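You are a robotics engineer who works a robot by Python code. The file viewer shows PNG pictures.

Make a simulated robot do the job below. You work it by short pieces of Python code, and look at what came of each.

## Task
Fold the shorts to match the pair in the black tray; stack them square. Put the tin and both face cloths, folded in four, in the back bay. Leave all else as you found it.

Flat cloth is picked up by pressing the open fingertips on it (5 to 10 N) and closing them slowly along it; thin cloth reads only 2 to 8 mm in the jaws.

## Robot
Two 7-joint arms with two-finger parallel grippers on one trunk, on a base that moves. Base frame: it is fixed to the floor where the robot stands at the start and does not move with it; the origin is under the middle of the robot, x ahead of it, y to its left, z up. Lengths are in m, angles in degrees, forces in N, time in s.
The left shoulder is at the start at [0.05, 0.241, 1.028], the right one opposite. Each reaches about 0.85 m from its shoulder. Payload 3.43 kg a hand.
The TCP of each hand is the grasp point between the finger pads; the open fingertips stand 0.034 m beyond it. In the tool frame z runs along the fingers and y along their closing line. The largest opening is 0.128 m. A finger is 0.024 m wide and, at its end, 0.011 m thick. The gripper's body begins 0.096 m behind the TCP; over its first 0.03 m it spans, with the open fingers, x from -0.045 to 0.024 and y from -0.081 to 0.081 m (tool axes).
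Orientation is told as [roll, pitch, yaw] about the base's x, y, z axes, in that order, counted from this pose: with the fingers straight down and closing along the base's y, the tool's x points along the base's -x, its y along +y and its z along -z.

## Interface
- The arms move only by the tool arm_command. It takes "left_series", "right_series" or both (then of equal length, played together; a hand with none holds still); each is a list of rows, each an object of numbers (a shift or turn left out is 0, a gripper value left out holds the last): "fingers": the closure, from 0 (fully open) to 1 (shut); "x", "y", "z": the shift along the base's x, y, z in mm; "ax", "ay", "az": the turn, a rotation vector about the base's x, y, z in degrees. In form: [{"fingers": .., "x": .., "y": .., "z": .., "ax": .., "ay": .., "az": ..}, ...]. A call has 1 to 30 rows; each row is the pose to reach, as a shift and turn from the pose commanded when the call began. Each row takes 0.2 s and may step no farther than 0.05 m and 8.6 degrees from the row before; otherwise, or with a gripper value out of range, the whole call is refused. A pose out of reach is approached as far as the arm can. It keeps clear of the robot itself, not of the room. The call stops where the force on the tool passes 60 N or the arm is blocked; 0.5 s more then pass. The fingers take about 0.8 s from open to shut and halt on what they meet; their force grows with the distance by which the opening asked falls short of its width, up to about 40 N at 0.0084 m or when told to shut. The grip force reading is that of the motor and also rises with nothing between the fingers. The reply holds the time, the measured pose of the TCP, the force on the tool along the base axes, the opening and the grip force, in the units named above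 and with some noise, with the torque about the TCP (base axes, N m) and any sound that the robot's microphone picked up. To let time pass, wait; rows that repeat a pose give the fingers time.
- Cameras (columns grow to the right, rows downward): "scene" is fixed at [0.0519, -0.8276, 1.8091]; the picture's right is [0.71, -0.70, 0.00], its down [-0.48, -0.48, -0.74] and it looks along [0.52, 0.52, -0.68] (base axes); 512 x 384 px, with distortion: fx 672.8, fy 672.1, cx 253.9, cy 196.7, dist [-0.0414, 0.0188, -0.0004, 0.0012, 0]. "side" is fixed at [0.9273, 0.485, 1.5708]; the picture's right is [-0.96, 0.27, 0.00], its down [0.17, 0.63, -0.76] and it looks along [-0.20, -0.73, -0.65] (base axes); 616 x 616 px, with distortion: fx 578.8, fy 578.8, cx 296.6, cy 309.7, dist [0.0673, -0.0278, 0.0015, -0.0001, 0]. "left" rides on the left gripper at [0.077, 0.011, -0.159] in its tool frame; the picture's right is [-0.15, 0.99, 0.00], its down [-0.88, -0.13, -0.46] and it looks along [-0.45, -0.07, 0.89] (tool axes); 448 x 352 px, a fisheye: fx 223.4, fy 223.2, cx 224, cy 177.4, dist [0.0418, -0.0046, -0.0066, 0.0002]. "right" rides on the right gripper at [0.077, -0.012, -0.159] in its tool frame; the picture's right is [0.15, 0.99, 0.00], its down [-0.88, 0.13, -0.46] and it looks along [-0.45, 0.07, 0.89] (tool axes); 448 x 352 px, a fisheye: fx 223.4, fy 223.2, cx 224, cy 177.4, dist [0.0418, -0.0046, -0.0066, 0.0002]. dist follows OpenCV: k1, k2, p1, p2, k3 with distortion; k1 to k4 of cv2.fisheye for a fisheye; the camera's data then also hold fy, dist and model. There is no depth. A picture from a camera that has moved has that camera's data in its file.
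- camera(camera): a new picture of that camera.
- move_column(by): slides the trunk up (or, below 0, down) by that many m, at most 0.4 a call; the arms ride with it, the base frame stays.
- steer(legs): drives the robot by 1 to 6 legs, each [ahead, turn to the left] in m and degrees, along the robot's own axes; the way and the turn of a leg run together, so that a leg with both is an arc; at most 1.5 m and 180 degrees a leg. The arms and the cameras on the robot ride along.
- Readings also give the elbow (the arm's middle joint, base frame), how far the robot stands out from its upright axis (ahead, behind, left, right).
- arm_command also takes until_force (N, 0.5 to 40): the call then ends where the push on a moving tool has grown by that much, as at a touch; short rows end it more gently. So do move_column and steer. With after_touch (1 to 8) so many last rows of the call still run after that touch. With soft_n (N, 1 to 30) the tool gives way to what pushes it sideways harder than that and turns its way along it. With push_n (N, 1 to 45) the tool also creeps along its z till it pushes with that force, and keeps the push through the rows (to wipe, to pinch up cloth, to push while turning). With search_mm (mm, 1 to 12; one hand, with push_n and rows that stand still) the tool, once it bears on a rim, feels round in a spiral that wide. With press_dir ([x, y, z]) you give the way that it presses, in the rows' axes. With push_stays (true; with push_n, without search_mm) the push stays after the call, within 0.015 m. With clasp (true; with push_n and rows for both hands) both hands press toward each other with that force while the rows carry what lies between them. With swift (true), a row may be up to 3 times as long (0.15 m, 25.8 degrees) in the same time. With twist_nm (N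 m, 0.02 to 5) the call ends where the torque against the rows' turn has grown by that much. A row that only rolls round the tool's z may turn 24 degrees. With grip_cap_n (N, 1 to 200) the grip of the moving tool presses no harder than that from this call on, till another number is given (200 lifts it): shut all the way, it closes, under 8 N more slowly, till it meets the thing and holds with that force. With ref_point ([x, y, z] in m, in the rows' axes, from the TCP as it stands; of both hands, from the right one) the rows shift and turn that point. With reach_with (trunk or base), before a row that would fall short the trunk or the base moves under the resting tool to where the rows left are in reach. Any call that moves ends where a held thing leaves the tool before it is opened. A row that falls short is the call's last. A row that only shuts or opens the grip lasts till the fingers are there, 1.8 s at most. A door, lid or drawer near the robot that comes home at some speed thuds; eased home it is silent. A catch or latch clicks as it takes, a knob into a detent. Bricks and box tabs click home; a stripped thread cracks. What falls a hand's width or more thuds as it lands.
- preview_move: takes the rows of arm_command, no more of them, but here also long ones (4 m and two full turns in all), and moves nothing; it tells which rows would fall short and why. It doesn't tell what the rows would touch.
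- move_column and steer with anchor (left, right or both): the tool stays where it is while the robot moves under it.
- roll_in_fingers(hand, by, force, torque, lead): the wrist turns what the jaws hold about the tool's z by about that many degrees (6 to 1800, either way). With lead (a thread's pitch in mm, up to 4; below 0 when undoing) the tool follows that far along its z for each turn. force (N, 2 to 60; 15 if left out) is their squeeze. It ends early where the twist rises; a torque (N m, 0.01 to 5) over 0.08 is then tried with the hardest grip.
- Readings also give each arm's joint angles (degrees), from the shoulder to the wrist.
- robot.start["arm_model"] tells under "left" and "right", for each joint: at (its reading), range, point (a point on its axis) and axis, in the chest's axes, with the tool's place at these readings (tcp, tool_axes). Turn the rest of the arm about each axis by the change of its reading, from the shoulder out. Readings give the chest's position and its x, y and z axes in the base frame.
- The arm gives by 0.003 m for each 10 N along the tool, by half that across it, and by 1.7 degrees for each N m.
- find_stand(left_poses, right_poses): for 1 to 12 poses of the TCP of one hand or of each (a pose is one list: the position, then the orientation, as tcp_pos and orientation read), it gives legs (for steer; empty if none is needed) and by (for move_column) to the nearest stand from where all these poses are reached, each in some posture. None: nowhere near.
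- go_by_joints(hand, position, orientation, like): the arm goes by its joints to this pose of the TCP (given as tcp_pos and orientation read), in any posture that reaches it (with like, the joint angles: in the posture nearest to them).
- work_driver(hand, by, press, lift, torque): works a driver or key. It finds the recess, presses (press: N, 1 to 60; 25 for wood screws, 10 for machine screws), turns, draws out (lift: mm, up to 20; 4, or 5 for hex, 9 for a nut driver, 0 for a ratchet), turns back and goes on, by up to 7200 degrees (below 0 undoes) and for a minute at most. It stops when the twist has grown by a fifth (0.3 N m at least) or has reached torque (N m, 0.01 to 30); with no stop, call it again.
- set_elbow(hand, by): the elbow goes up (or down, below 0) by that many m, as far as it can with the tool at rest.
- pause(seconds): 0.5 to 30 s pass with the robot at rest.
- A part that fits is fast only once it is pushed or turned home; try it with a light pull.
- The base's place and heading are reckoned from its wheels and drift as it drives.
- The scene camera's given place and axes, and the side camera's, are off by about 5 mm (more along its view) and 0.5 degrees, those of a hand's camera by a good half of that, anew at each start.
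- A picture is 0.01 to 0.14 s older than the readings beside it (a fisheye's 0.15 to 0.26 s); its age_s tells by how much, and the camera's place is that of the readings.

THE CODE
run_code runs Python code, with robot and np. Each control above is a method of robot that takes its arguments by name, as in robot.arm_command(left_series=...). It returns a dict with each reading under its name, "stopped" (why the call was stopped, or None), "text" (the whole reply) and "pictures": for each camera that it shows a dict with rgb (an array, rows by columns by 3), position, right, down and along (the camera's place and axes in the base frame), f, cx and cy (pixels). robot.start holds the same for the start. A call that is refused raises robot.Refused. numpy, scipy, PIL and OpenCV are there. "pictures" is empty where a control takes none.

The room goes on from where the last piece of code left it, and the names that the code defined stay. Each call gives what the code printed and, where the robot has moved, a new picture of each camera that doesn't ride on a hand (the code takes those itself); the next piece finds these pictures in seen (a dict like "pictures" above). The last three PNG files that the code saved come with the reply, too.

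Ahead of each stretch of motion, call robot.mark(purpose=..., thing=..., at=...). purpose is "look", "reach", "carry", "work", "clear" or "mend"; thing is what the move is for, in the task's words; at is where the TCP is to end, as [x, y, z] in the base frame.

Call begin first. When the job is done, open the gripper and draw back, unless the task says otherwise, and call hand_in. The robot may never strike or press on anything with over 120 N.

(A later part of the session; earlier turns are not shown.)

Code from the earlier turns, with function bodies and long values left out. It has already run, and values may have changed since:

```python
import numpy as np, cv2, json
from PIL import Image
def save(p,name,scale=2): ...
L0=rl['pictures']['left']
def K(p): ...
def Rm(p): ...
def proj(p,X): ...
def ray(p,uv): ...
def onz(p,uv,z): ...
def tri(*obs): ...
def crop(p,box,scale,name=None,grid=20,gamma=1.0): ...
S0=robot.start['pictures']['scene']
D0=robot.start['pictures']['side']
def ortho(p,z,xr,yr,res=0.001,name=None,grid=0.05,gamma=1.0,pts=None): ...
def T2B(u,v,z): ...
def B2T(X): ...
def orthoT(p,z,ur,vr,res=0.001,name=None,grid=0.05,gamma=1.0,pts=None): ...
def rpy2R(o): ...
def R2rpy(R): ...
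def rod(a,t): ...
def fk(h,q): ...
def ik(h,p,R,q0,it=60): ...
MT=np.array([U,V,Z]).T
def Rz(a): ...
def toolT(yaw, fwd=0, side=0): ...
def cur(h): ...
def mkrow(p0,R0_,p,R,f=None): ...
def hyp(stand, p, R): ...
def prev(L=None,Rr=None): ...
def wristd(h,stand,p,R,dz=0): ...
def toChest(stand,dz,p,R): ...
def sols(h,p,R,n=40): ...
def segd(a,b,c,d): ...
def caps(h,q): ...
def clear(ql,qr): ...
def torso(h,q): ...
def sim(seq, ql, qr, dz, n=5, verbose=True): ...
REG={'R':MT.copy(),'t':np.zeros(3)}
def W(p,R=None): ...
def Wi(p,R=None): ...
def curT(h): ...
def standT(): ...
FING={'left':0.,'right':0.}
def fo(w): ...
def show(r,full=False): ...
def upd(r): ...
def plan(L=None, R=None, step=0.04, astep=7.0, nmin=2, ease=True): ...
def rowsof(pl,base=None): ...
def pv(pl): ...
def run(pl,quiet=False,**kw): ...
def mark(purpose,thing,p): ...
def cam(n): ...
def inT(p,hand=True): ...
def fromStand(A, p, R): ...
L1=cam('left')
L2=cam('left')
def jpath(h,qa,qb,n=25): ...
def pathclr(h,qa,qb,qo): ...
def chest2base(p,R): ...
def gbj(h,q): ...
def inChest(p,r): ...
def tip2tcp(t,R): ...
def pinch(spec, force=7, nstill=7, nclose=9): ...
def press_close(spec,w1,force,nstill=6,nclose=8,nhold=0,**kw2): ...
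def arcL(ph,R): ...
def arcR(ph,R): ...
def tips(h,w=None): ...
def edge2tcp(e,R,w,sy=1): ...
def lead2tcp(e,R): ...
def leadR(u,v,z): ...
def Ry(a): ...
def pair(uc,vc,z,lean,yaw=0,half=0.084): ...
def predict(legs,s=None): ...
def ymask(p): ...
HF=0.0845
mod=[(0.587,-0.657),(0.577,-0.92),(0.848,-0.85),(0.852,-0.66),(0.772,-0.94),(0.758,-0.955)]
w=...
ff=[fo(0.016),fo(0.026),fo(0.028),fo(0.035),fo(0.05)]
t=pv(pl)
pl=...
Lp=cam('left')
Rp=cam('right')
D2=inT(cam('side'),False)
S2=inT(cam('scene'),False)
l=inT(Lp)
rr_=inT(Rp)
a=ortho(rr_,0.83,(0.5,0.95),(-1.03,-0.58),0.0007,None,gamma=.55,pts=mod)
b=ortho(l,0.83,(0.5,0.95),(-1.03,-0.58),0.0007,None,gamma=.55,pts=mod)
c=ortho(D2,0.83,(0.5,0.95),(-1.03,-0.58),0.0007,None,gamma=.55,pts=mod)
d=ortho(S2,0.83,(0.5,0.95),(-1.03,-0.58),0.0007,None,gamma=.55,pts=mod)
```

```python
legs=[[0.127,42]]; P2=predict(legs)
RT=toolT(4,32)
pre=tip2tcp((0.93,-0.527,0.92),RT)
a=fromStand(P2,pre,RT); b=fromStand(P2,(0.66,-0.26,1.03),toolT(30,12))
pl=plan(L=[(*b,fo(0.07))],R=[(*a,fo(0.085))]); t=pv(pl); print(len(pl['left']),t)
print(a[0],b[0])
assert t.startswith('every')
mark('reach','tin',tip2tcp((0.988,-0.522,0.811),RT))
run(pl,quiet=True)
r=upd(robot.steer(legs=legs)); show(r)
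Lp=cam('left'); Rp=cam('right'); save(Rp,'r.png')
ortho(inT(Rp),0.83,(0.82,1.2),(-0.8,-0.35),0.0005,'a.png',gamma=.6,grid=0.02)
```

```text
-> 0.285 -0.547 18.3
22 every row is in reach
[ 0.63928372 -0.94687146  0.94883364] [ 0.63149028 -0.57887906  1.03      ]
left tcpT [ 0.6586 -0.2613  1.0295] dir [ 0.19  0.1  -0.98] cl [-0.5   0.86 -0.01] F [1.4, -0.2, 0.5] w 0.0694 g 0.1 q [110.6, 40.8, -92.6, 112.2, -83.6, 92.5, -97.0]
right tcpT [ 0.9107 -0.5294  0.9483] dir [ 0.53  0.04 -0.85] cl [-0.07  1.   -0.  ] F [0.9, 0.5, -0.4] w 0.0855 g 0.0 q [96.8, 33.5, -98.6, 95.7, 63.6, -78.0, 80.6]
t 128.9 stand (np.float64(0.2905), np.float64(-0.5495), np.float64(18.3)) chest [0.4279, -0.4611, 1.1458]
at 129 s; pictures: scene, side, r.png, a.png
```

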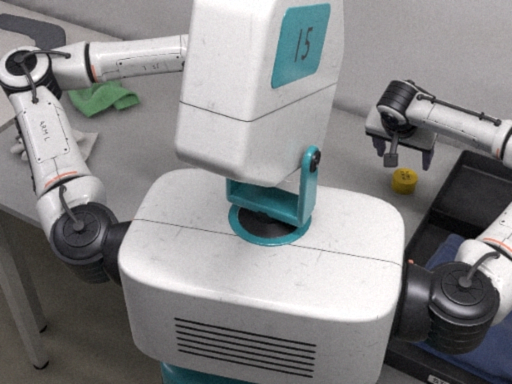

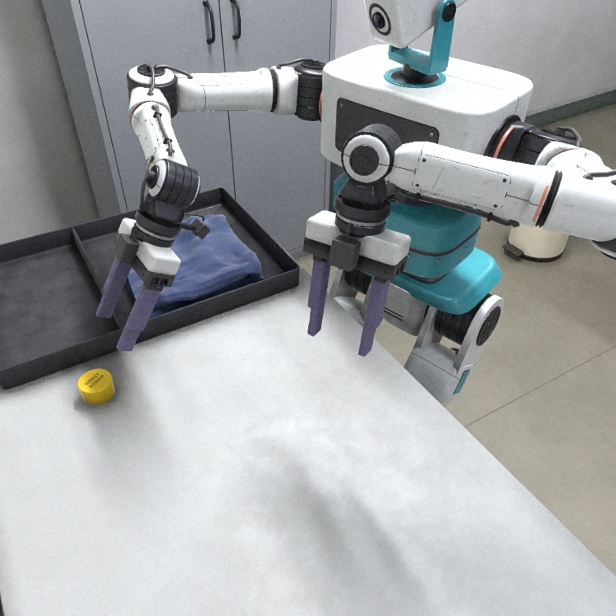

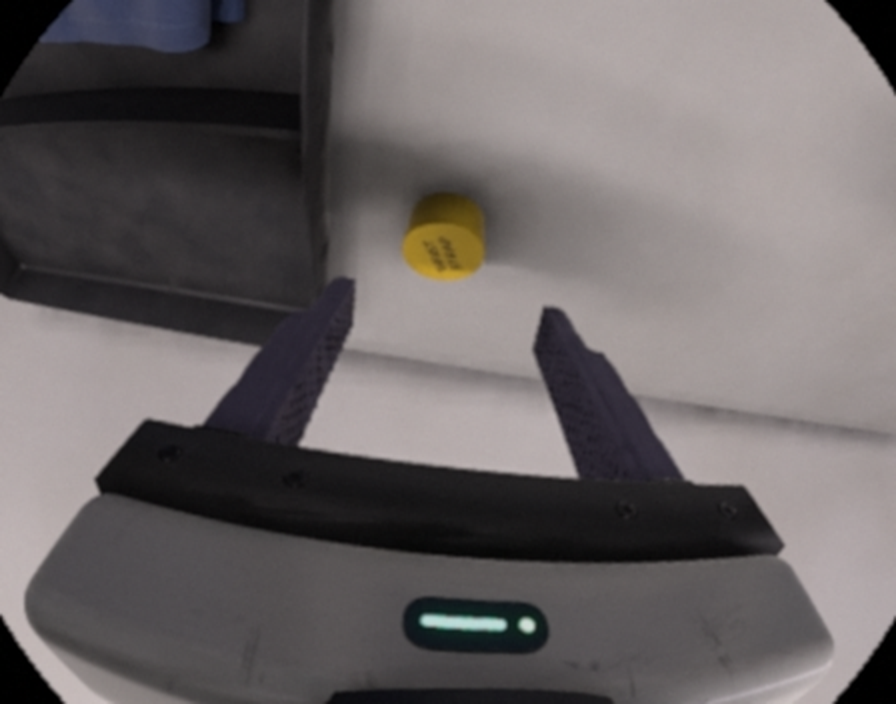

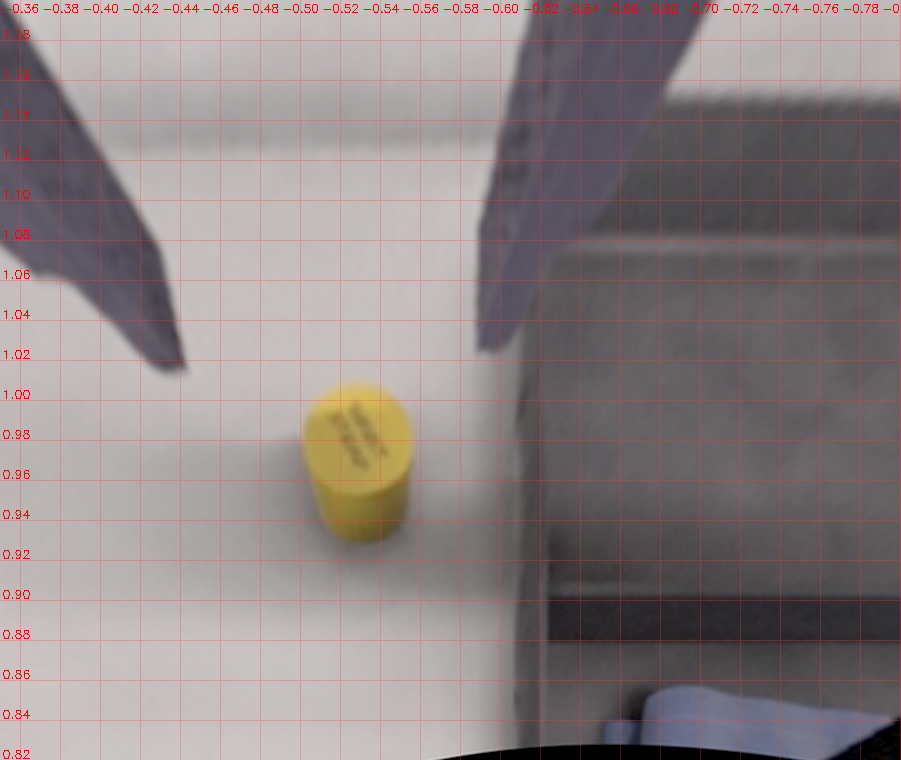

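```python
g=tip2tcp((0.988,-0.5285,0.8125),RT)
pl=plan(R=[(g-0.05*RT[:,2]+[0.012,0,0.008],RT,fo(0.078)),(g,RT,fo(0.075))],step=0.03); t=pv(pl); print(t)
assert t.startswith('every')
run(pl,quiet=True)
r=upd(robot.arm_command(right_series=[dict(fingers=1.0)],grip_cap_n=15)); FING['right']=1.0; show(r)
assert 0.045<r['right_width']<0.06
Rg=cam('right'); crop(Rg,(140,90,310,220),5,'a.png',gamma=.6)
RT2=toolT(-4,34)
mark('carry','tin',tip2tcp((1.09,-0.95,0.817),RT2))
pl=plan(R=[(g+[0,-0.005,0.05],RT),(g+[0.02,-0.10,0.085],RT),(tip2tcp((1.06,-0.86,0.895),RT2),RT2),(tip2tcp((1.07,-0.93,0.885),RT2),RT2)],step=0.035); t=pv(pl); print(t)
assert t.startswith('every')
r=run(pl)
Rp=cam('right'); save(Rp,'r.png')
ortho(inT(Rp),0.805,(0.88,1.22),(-1.08,-0.7),0.0005,'b.png',gamma=.5,grid=0.02)
```

```text
every row is in reach
left tcpT [ 0.6587 -0.2607  1.0294] dir [ 0.19  0.1  -0.98] cl [-0.5   0.86 -0.01] F [0.9, -0.2, -0.1] w 0.0694 g 0.0 q [110.8, 40.8, -92.4, 112.0, -83.3, 92.7, -97.1]
right tcpT [ 0.97   -0.5291  0.8409] dir [ 0.53  0.04 -0.85] cl [-0.07  1.    0.  ] F [0.1, -0.5, 2.1] w 0.054 g 11.6 q [86.0, 28.2, -102.8, 77.7, 57.4, -63.6, 76.0]
t 132.8 stand (np.float64(0.2907), np.float64(-0.5494), np.float64(18.3)) chest [0.4281, -0.4607, 1.1432]
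  | right joints allow a turn about the tool's z of: [160.0, -260.0]
every row is in reach
left tcpT [ 0.6588 -0.2608  1.0294] dir [ 0.19  0.1  -0.98] cl [-0.5   0.86 -0.01] F [0.7, 0.0, -0.4] w 0.0694 g 0.0 q [110.6, 40.8, -92.6, 112.2, -83.6, 92.5, -97.0]
right tcpT [ 1.051  -0.9291  0.9132] dir [ 0.55 -0.04 -0.83] cl [ 0.07  1.   -0.  ] F [0.5, 1.1, 0.7] w 0.054 g 12.5 q [89.5, 67.4, -96.6, 66.1, 78.2, -52.4, 26.3]
t 136.4 stand (np.float64(0.2907), np.float64(-0.5494), np.float64(18.3)) chest [0.4282, -0.4608, 1.146]
  | right joints allow a turn about the tool's z of: [140.0, -200.0]
at 136 s; pictures: scene, side, a.png, r.png, b.png
```

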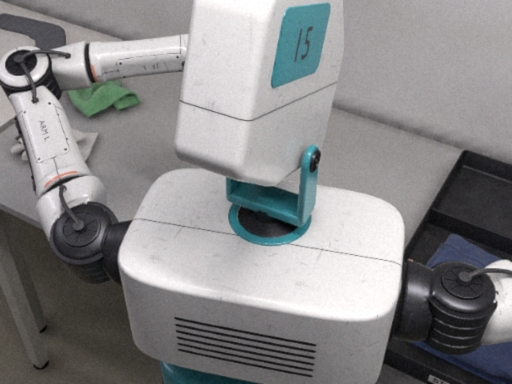

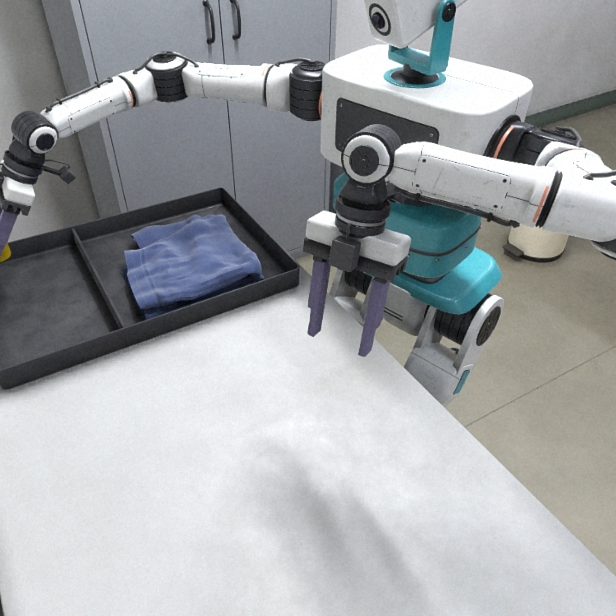

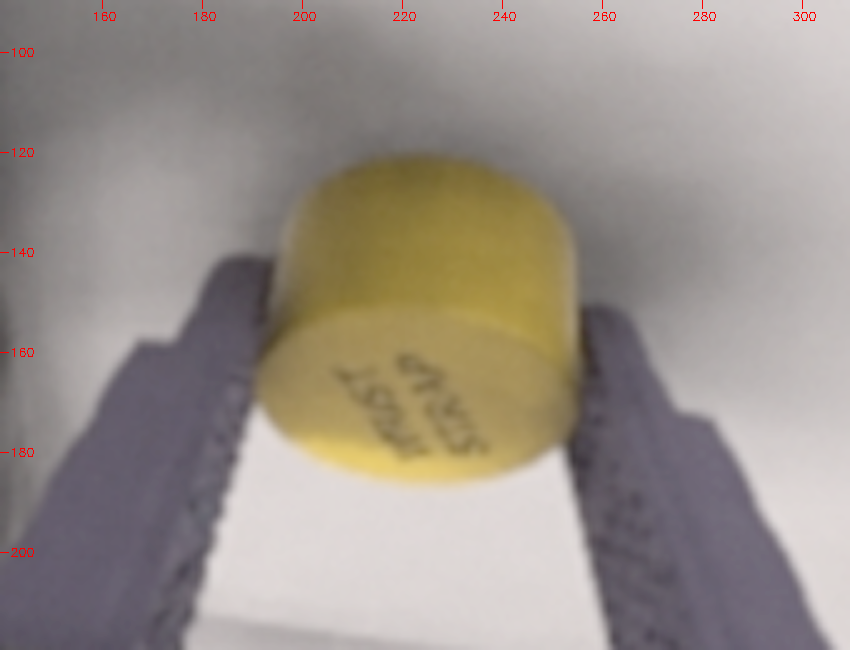

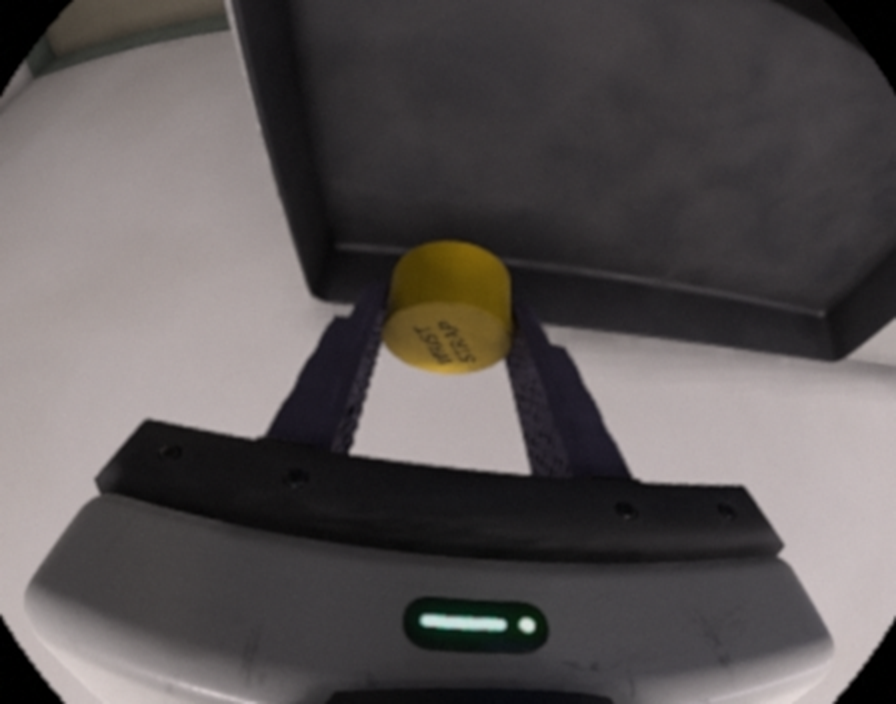

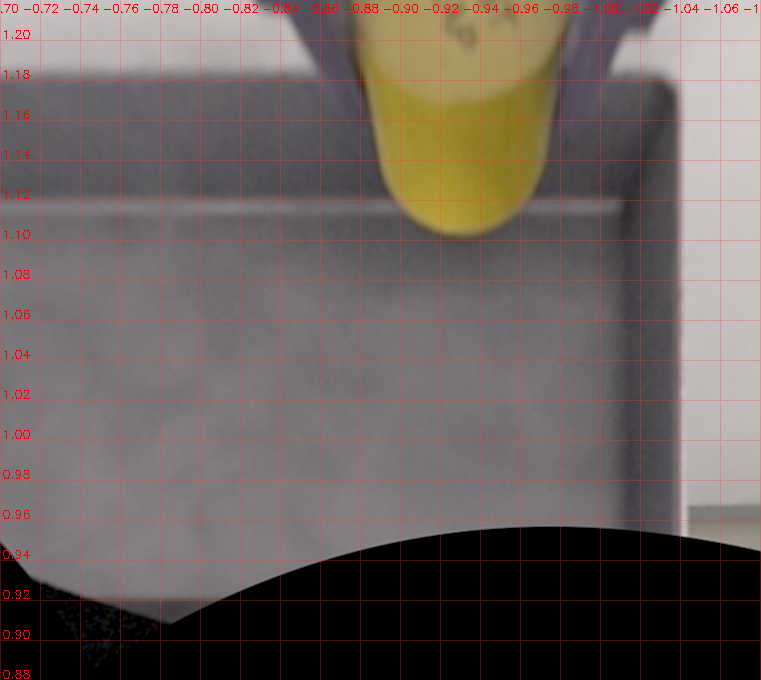

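```python
RT3=toolT(-2,32)
pl=plan(R=[(tip2tcp((1.086,-0.946,0.855),RT3),RT3),(tip2tcp((1.089,-0.948,0.823),RT3),RT3)],step=0.02); t=pv(pl); print(t)
assert t.startswith('every')
run(pl,quiet=True)
r=upd(robot.arm_command(right_series=[dict(z=-3.0*i) for i in range(1,5)],until_force=5)); show(r)
Rp=cam('right'); crop(Rp,(140,90,310,220),5,'a.png',gamma=.5)
```

```text
every row is in reach
STOPPED: stopped in row 4 (right hand): the force on the tool changed by as much as was asked; the commanded pose now lies on the row's line, as far along as the tool got
left tcpT [ 0.6587 -0.2607  1.0293] dir [ 0.19  0.1  -0.98] cl [-0.5   0.86 -0.01] F [0.9, 0.2, -0.5] w 0.0694 g 0.1 q [110.5, 40.8, -92.6, 112.2, -83.6, 92.5, -97.0]
right tcpT [ 1.0714 -0.9469  0.8453] dir [ 0.53 -0.02 -0.85] cl [ 0.04  1.   -0.  ] F [0.9, 0.1, 1.5] w 0.054 g 11.5 q [81.3, 59.7, -97.8, 48.8, 89.7, -43.9, 12.6]
t 139.1 stand (np.float64(0.2907), np.float64(-0.5494), np.float64(18.3)) chest [0.4281, -0.4607, 1.146]
  | right joints allow a turn about the tool's z of: [160.0, -180.0]
  | stopped in row 4 (right hand): the force on the tool changed by as much as was asked; the commanded pose now lies on the row's line, as far along as the tool got
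at 139 s; pictures: scene, side, a.png
```

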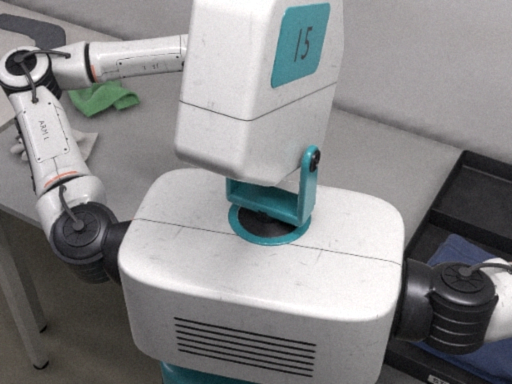

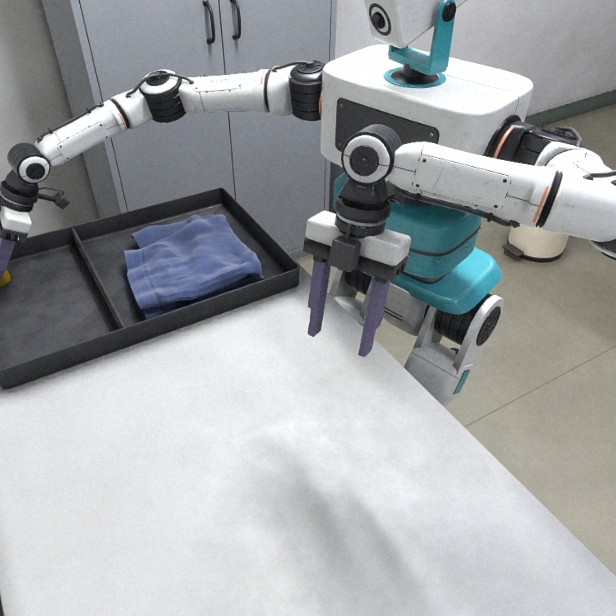

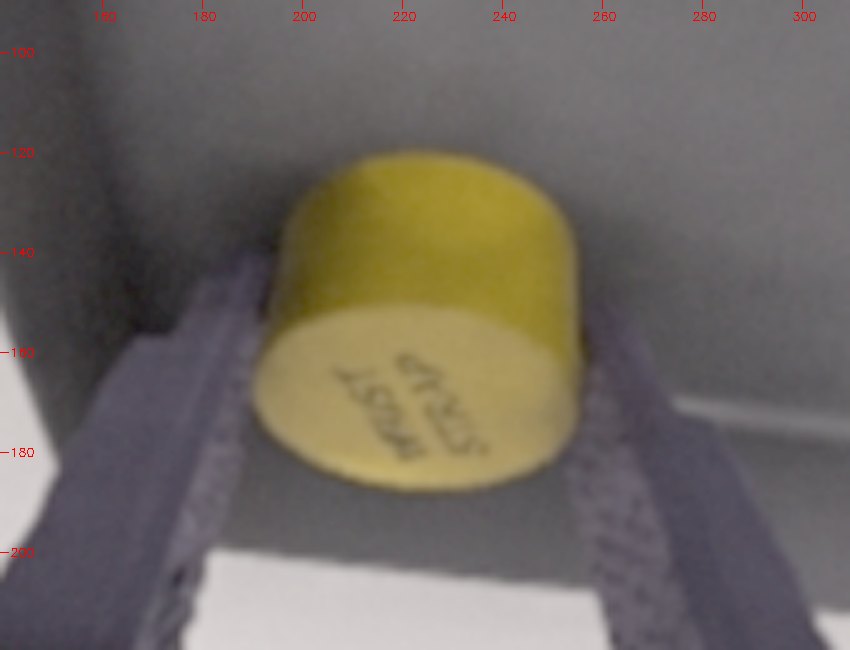

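```python
p0,R0c=curT('right')
wp=[(p0-0.05*R0c[:,2]+[0,0.002,0.008],R0c),((0.98,-0.90,0.96),toolT(0,30)),((0.84,-0.76,1.02),toolT(15,20))]
pl=plan(R=wp,step=0.04); t=pv(pl); print(t)
pl={'right':[(p0,R0c,fo(0.068))]*3+[(p,R,fo(0.068)) for p,R,f in pl['right']]}
assert t.startswith('every')
mark('clear','tin',wp[-1][0])
r=run(pl,grip_cap_n=200)
Rp=cam('right'); save(Rp,'r.png')
REG0={'R':MT.copy(),'t':np.zeros(3)}
crop(L2,(300,10,448,200),6,'a.png',gamma=1.0)
ortho(inT(L2,False),0.81,(0.56,1.06),(0.08,0.45),0.0005,'b.png',gamma=1.0)
```

```text
every row is in reach
left tcpT [ 0.6586 -0.2607  1.0294] dir [ 0.19  0.1  -0.98] cl [-0.5   0.86 -0.01] F [0.6, 0.2, -0.1] w 0.0694 g 0.2 q [110.5, 40.8, -92.6, 112.3, -83.6, 92.4, -97.0]
right tcpT [ 0.8391 -0.7606  1.0201] dir [ 0.33  0.09 -0.94] cl [-0.26  0.97  0.  ] F [2.1, 0.2, 1.6] w 0.068 g 0.0 q [105.8, 76.0, -89.5, 114.4, 87.0, -88.1, 41.5]
t 142.6 stand (np.float64(0.2907), np.float64(-0.5494), np.float64(18.3)) chest [0.4281, -0.4608, 1.1463]
  | right joints allow a turn about the tool's z of: [130.0, -210.0]
at 143 s; pictures: scene, side, r.png, a.png, b.png
```

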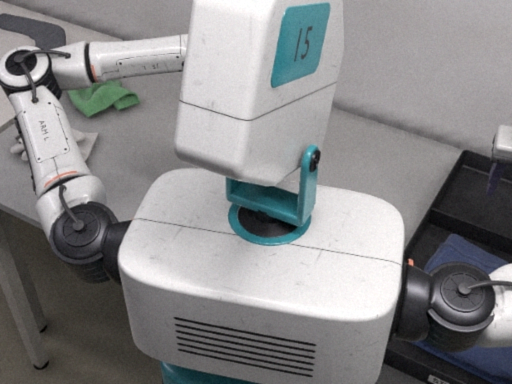

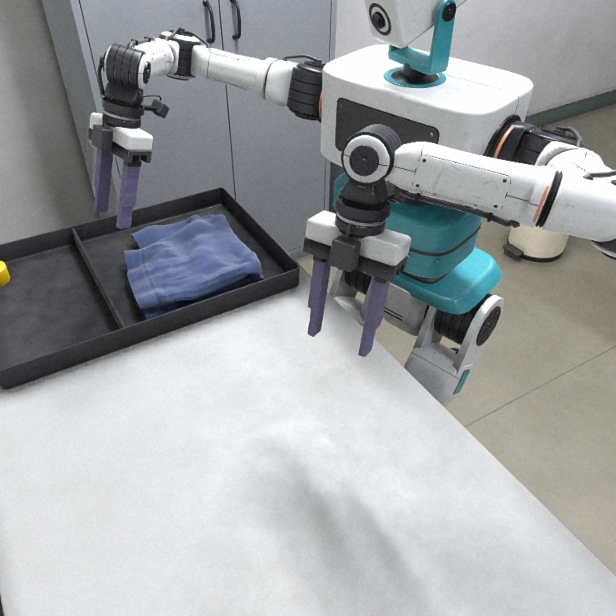

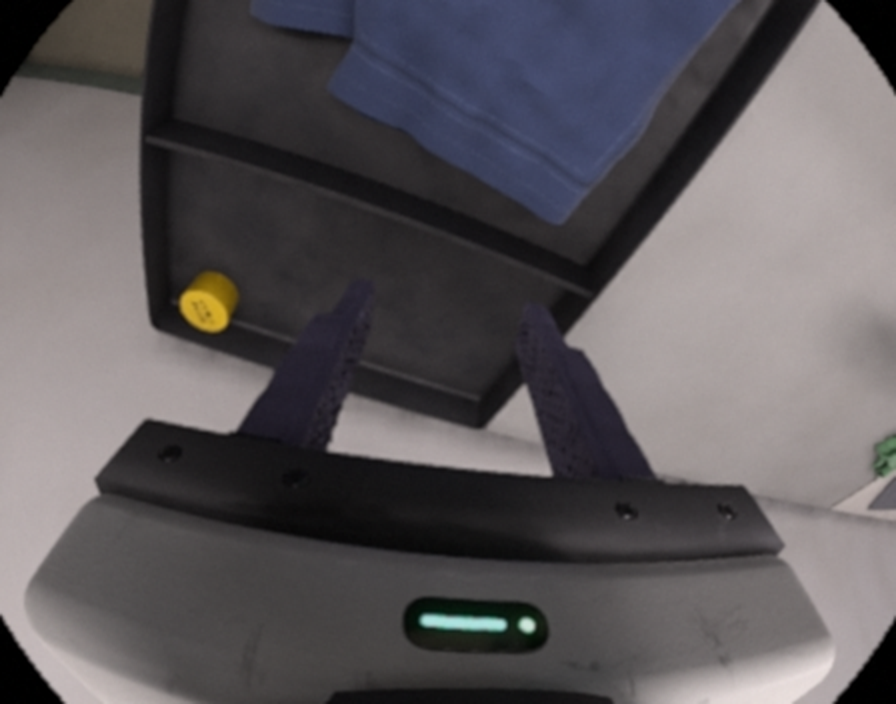

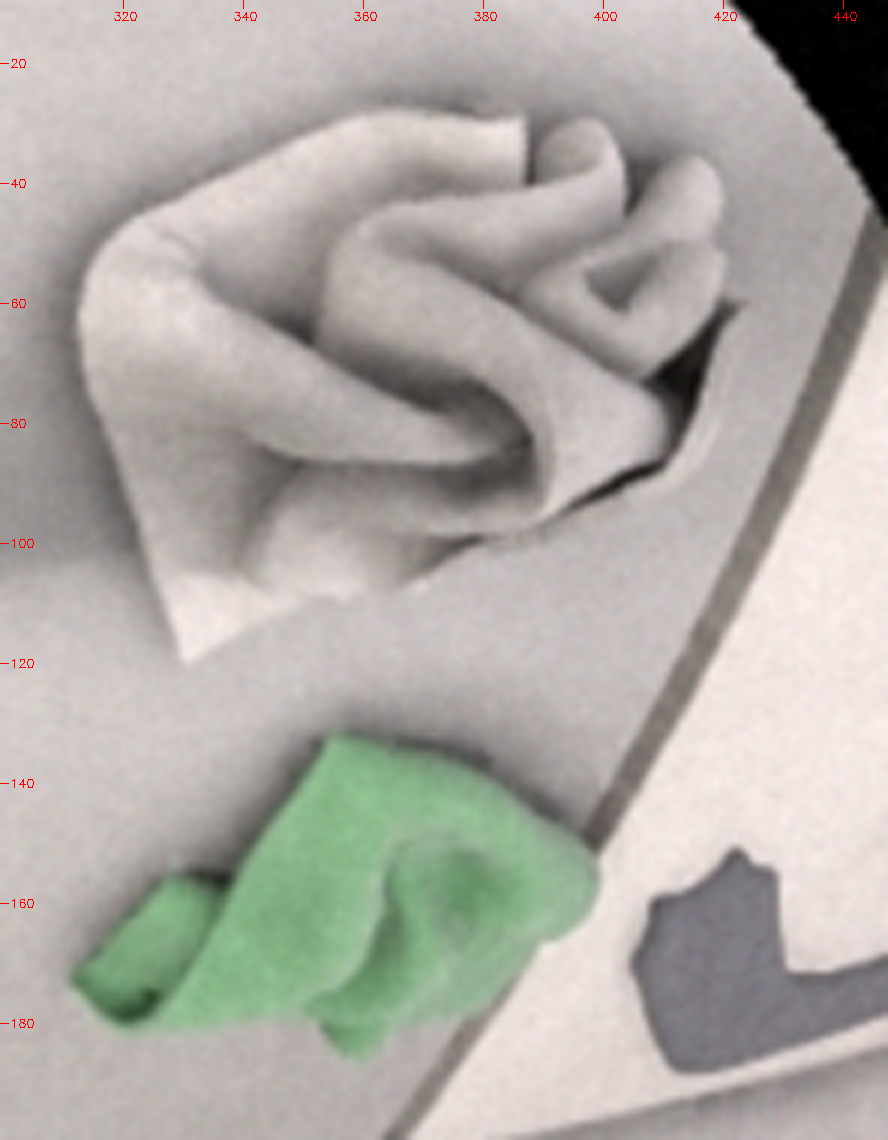

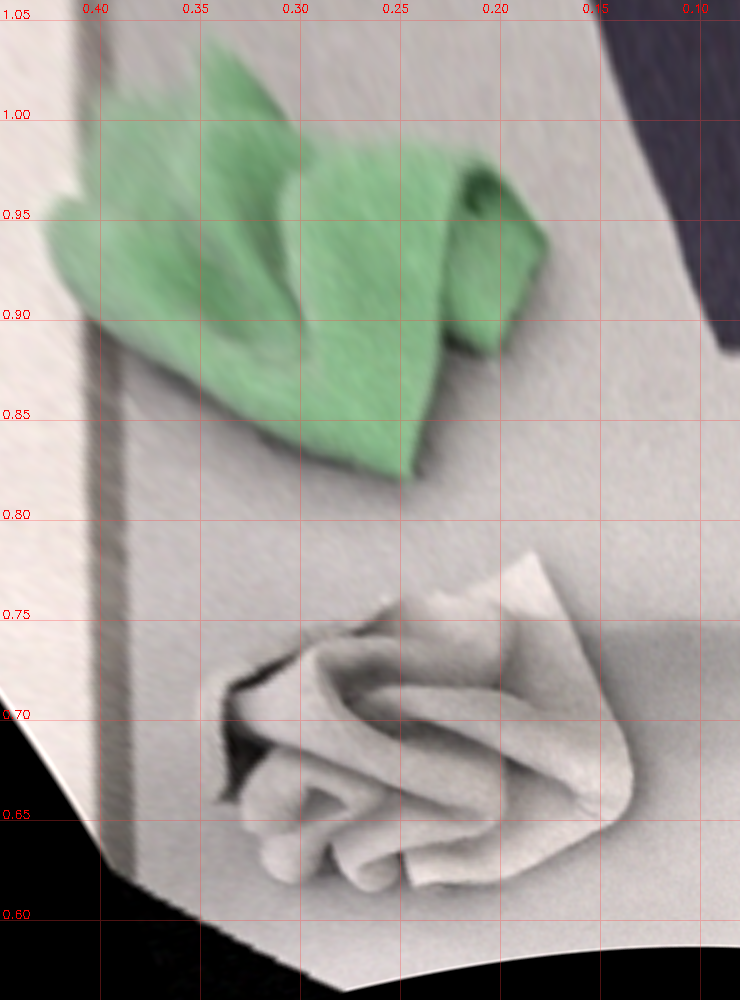

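```python
legs=[[-0.075,72],[0.56,0],[0.05,-60]]; P3=predict(legs)
a=fromStand(P3,(0.72,0.12,0.99),toolT(62,12)); b=fromStand(P3,(0.545,0.33,1.0),toolT(22,18))
pl=plan(L=[(*b,fo(0.055))],R=[(*a,fo(0.055))]); t=pv(pl); print(len(pl['left']),t)
assert t.startswith('every')
mark('reach','white face cloth',(0.745,0.2,0.84))
run(pl,quiet=True)
r=upd(robot.steer(legs=legs)); show(r)
Lp=cam('left'); Rp=cam('right'); save(Lp,'l.png'); save(Rp,'r.png')
```

```text
-> 0.25 -0.606 90.3
  -> 0.247 -0.046 90.3
  -> 0.27 -0.005 30.3
8 every row is in reach
left tcpT [0.5408 0.3369 1.0001] dir [ 0.29  0.12 -0.95] cl [-0.38  0.93 -0.  ] F [0.9, -0.5, -1.5] w 0.0554 g 0.1 q [107.4, 47.3, -92.1, 127.1, -91.3, 85.6, -108.1]
right tcpT [0.7171 0.1277 0.9901] dir [ 0.09  0.19 -0.98] cl [-0.88  0.47  0.01] F [0.1, -0.6, 2.1] w 0.056 g 0.1 q [102.2, 38.9, -90.5, 109.7, 94.0, -84.1, 39.6]
t 153.7 stand (np.float64(0.2679), np.float64(-0.0018), np.float64(30.4)) chest [0.2671, 0.0648, 1.1451]
at 154 s; pictures: scene, side, l.png, r.png
```

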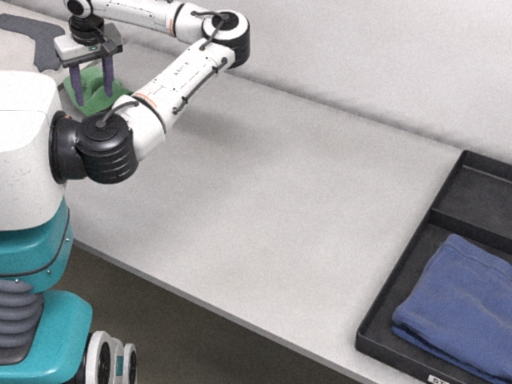

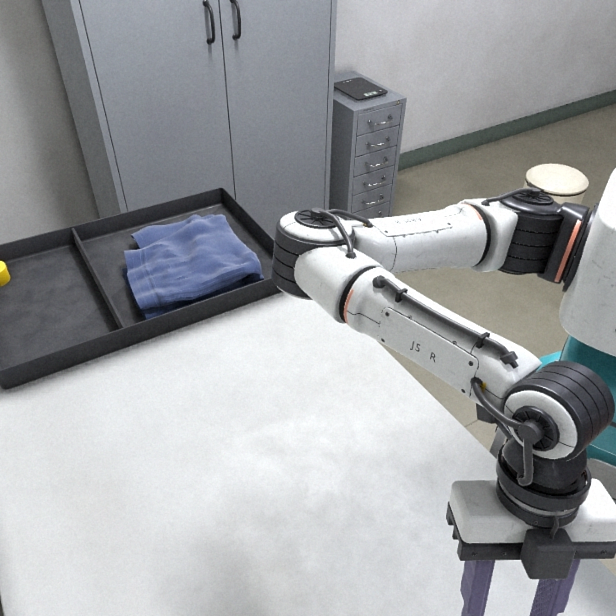

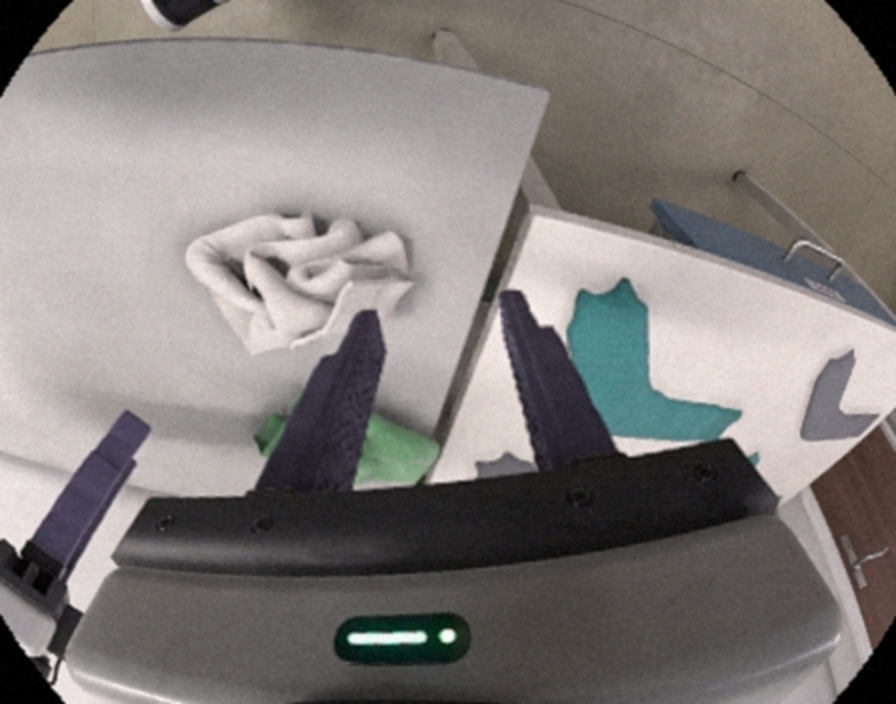

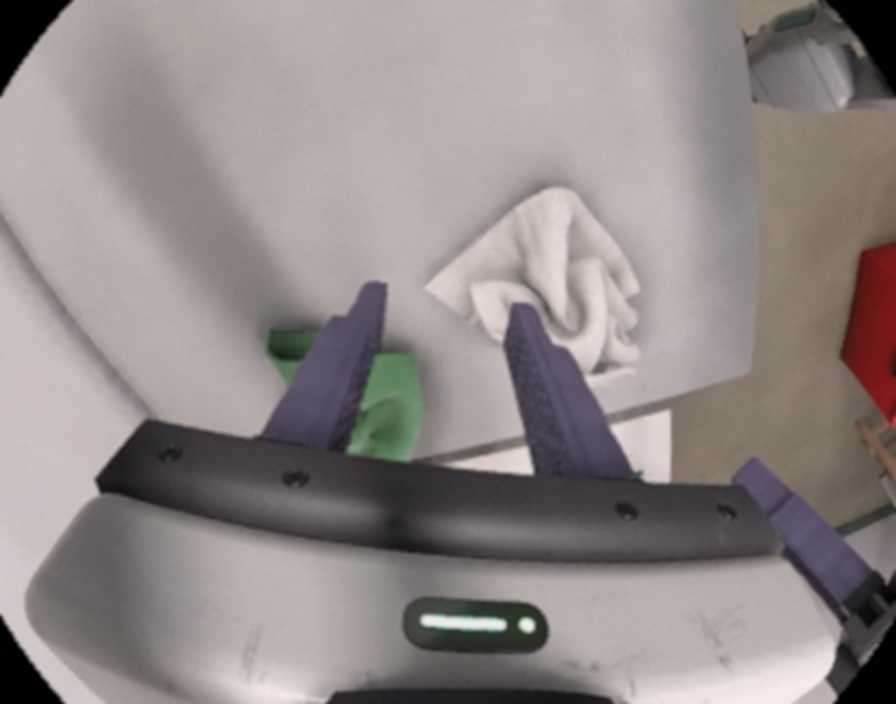

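```python
def avg(n,k=6):
    ps=[cam(n) for _ in range(k)]; p=dict(ps[-1]); p['rgb']=np.mean([q['rgb'].astype(float) for q in ps],0).round().astype(np.uint8); return p
def enh(p,lo=None,hi=None,box=None):
    q=dict(p); a=p['rgb'].astype(float); s=a if box is None else a[box[1]:box[3],box[0]:box[2]]
    lo=np.percentile(s,lo or 2); hi=np.percentile(s,hi or 99.8); q['rgb']=np.clip((a-lo)/(hi-lo)*255,0,255).astype(np.uint8); return q
Lp=avg('left'); Rp=avg('right')
bx=(80,90,220,190); crop(enh(Lp,15,box=bx),bx,8,'a.png',grid=10,gamma=1.3)
bx=(200,80,340,205); crop(enh(Rp,15,box=bx),bx,7.5,'b.png',grid=10,gamma=1.3)
bx=(0,110,110,180); crop(enh(D0 if False else S2,5,box=bx),bx,9,'c.png',grid=10)
l=inT(Lp); rr_=inT(Rp)
print('A',tri((l,(126,177)),(rr_,(212,144.5))))
print('B',tri((l,(156,106)),(rr_,(320,145))))
print('table corner',onz(l,(274.5,46),0.80),onz(rr_,(376,187),0.80), onz(inT(L1,False),(405,39.5),0.80))
```

```text
A (array([0.76643227, 0.19437733, 0.8103992 ]), [0.0004, 0.0004])
B (array([0.59212104, 0.24988507, 0.81377234]), [0.0008, 0.0008])
table corner [0.46549488 0.40181206 0.8       ] [0.46016141 0.40848586 0.8       ] [0.47872789 0.39521478 0.8       ]
at 154 s; pictures: a.png, b.png, c.png
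```

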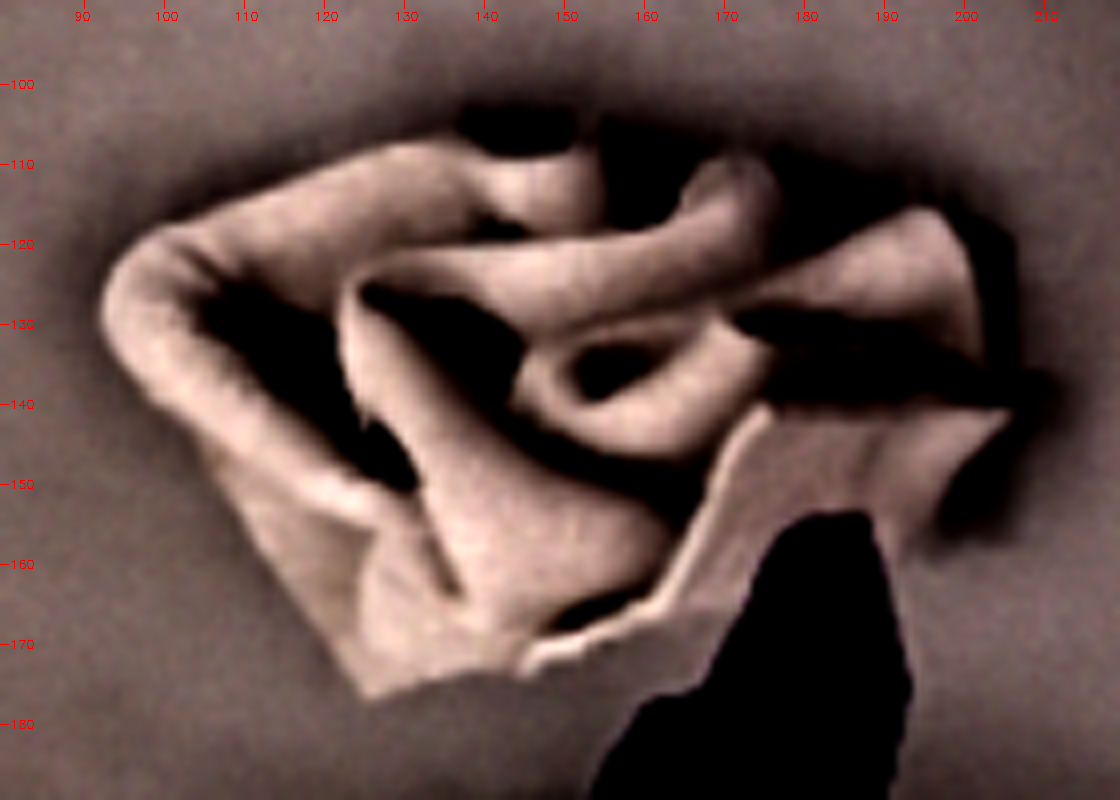

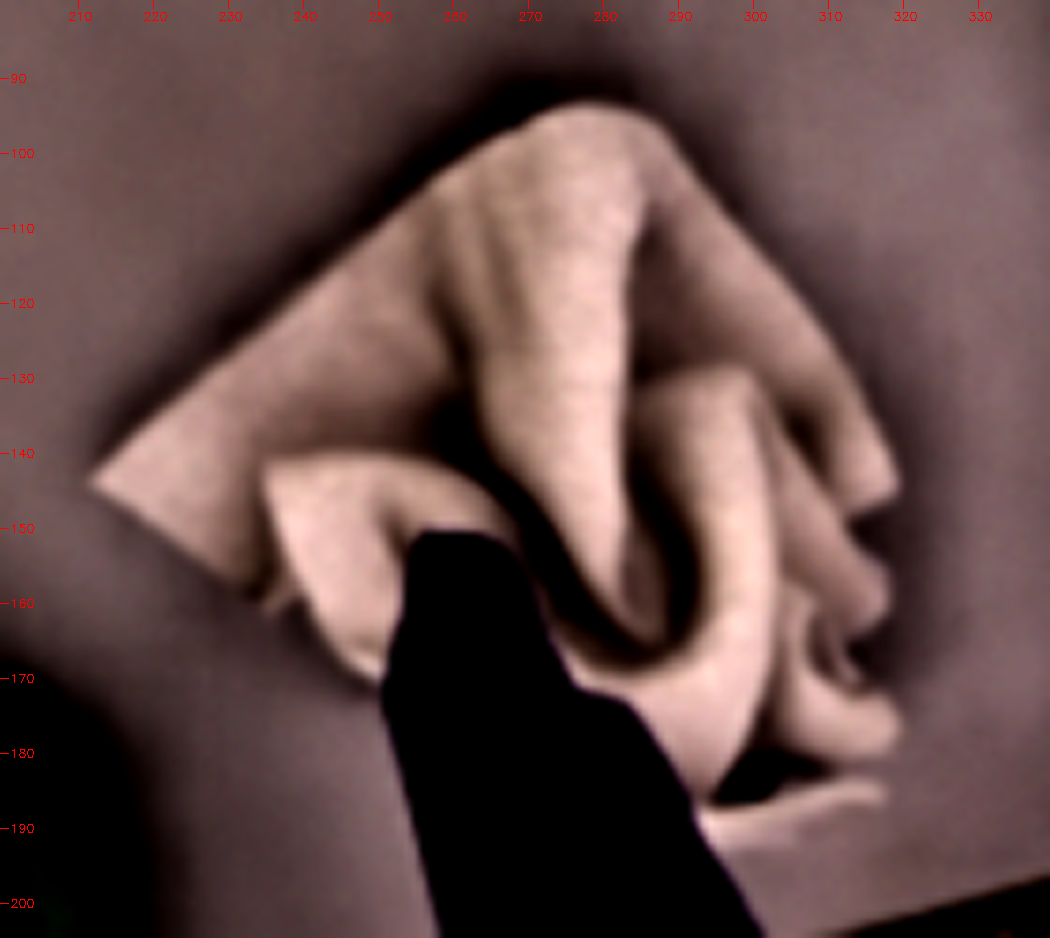

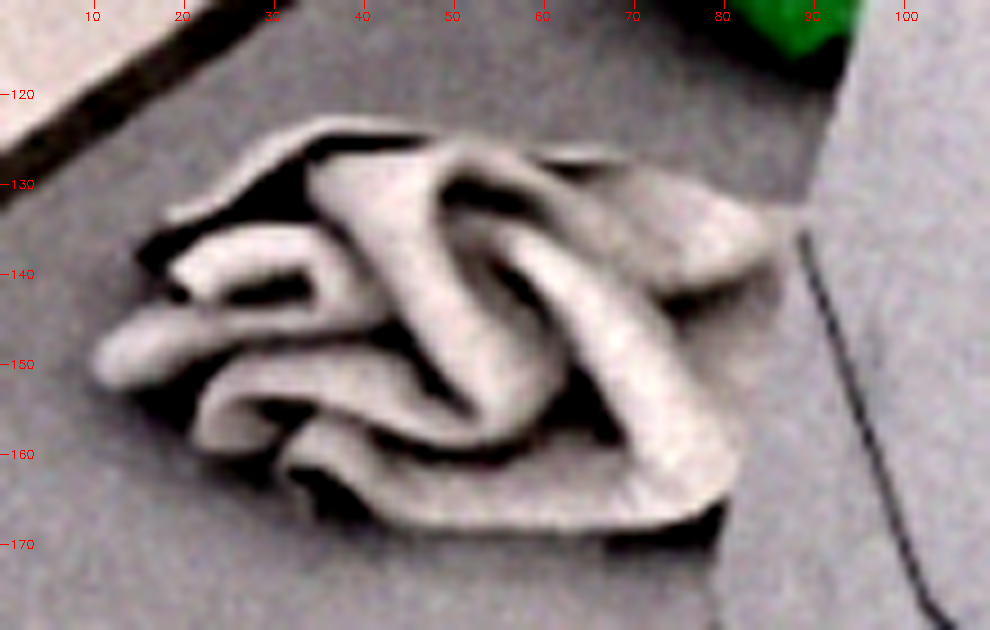

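```python
def edgefit(p,z,a,b,n=25,half=0.03):
    # strongest step across the expected line a-b (table frame); returns points
    a=np.array(a,float); b=np.array(b,float); d=(b-a)/np.linalg.norm(b-a); nn=np.array([-d[1],d[0]]); out=[]
    s=np.arange(-half,half,0.0005)
    for t in np.linspace(0,1,n):
        P=np.c_[a+(b-a)*t+s[:,None]*nn,np.full(len(s),z)]; uv=proj(p,P).astype(np.float32)
        if uv.min()<2 or uv[:,0].max()>p['rgb'].shape[1]-2 or uv[:,1].max()>p['rgb'].shape[0]-2: continue
        g=cv2.remap(p['rgb'].astype(np.float32).mean(2),uv[:,0][None],uv[:,1][None],cv2.INTER_LINEAR)[0]
        gr=np.abs(np.gradient(cv2.GaussianBlur(g[None],(0,0),3)[0])); out.append(P[np.argmax(gr),:2])
    return np.array(out)
for nm,p in (('left',inT(Lp)),('right',inT(Rp))):
    e=edgefit(p,0.80,(0.47,0.1),(0.47,0.36)); c=np.polyfit(e[:,1],e[:,0],1); print(nm,'front edge u at v=.25',np.polyval(c,.25).round(4),'angle',np.degrees(-c[0]).round(2),np.std(e[:,0]-np.polyval(c,e[:,1])).round(4))
for nm,p,v0,v1 in (('L0',inT(L0,False),-0.2,0.3),('L1',inT(L1,False),-0.2,0.3),('S0',inT(S0,False),-0.6,-0.15),('D0',inT(D0,False),-0.55,0.0)):
    e=edgefit(p,0.80,(0.483,v0),(0.483,v1),half=0.02); c=np.polyfit(e[:,1],e[:,0],1); print(nm,'front edge u at v=0',np.polyval(c,0).round(4),'angle',np.degrees(-c[0]).round(2),np.std(e[:,0]-np.polyval(c,e[:,1])).round(4))
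REG['t']=REG['t']+REG['R']@np.array([-0.017,0.010,0])
l=inT(Lp); rr_=inT(Rp)
print('A',tri((l,(125.5,177)),(rr_,(211.5,144.5))),'roll tip',tri((l,(124.5,163)),(rr_,(235,141.5))))
a=ortho(enh(rr_,3,box=(200,80,340,205)),0.808,(0.58,0.82),(0.10,0.38),0.0004,None,gamma=1.2,grid=0.02)
b=ortho(enh(l,3,box=(80,90,220,190)),0.808,(0.58,0.82),(0.10,0.38),0.0004,None,gamma=1.2,grid=0.02)
Image.fromarray(np.hstack([a,b])).save('a.png')
```

```text
left front edge u at v=.25 0.4689 angle 1.39 0.0002
right front edge u at v=.25 0.4672 angle 0.57 0.0084
L0 front edge u at v=0 0.482 angle 0.75 0.0002
L1 front edge u at v=0 0.4817 angle 0.77 0.0003
S0 front edge u at v=0 0.4849 angle 0.34 0.0002
D0 front edge u at v=0 0.4784 angle 0.61 0.0002
A (array([0.78379008, 0.183568  , 0.81073829]), [0.0008, 0.0008]) roll tip (array([0.74293352, 0.1864474 , 0.81492583]), [0.003, 0.003])
at 154 s; pictures: a.png
```

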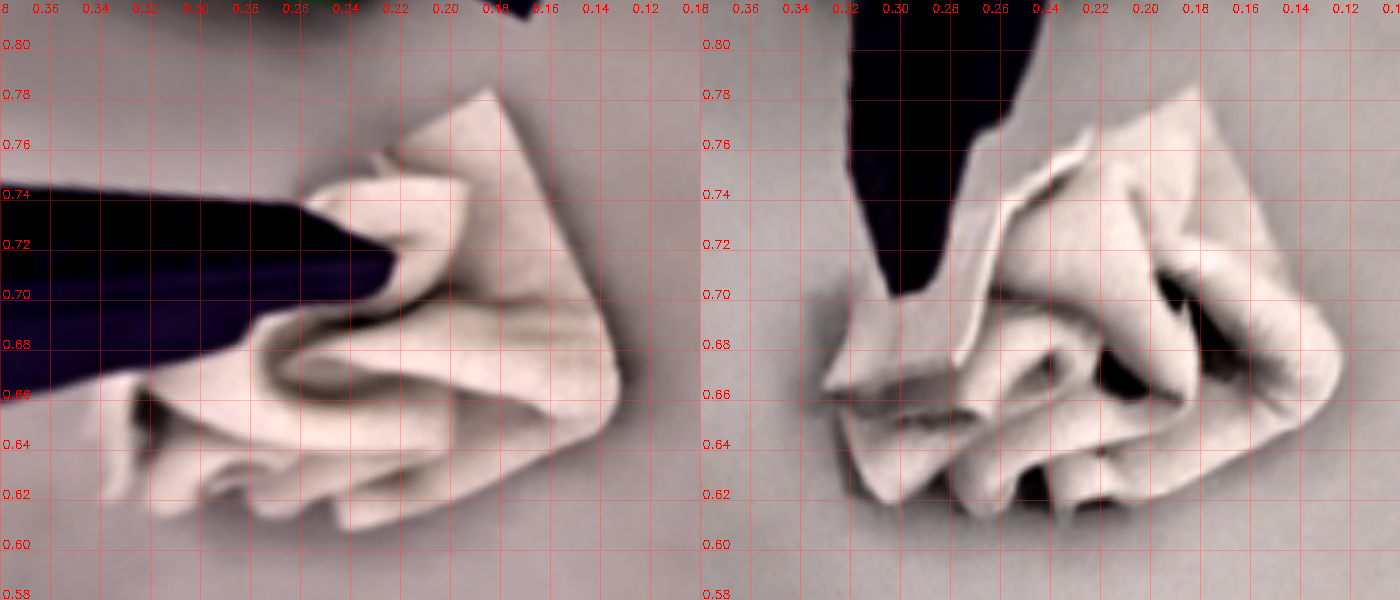

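```python
RA=toolT(103,0)
g=tip2tcp((0.7555,0.1845,0.818),RA)
pl=plan(R=[(g+[0,-0.01,0.06],toolT(98,2),fo(0.044)),(g,RA,fo(0.044))],step=0.03); t=pv(pl); print(t)
assert t.startswith('every')
mark('reach','white face cloth',g-[0,0,0.016]); run(pl)
Rp=avg('right',3); bx=(150,70,320,210); im=crop(enh(Rp,8,box=bx),bx,6,None,grid=10,gamma=1.0)
for tp in tips('right'):
    for z in (0.803,):
        uv=proj(inT(Rp),[tp[0],tp[1],z])[0]; cv2.circle(im,(int((uv[0]-bx[0]+.5)*6),int((uv[1]-bx[1]+.5)*6)),4,(0,255,0),-1)
Image.fromarray(im).save('a.png')
Lp=avg('left',3); bx=(60,90,220,220); crop(enh(Lp,5,box=bx),bx,6,'b.png',grid=10)
```

```text
every row is in reach
left tcpT [0.5581 0.3265 1.0002] dir [ 0.29  0.12 -0.95] cl [-0.38  0.93 -0.  ] F [0.8, -0.6, -1.0] w 0.0554 g 0.1 q [107.6, 47.2, -91.9, 127.0, -91.0, 85.8, -108.2]
right tcpT [0.756  0.1843 0.8517] dir [-0.  0. -1.] cl [-0.98 -0.22  0.  ] F [0.0, -0.8, 1.7] w 0.044 g 0.0 q [88.5, 18.9, -98.0, 80.6, 90.1, -81.2, -10.6]
t 155.9 stand (np.float64(0.2849), np.float64(-0.0118), np.float64(30.4)) chest [0.2674, 0.0646, 1.1433]
  | right joints allow a turn about the tool's z of: [180.0, -160.0]
at 156 s; pictures: scene, side, a.png, b.png
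```

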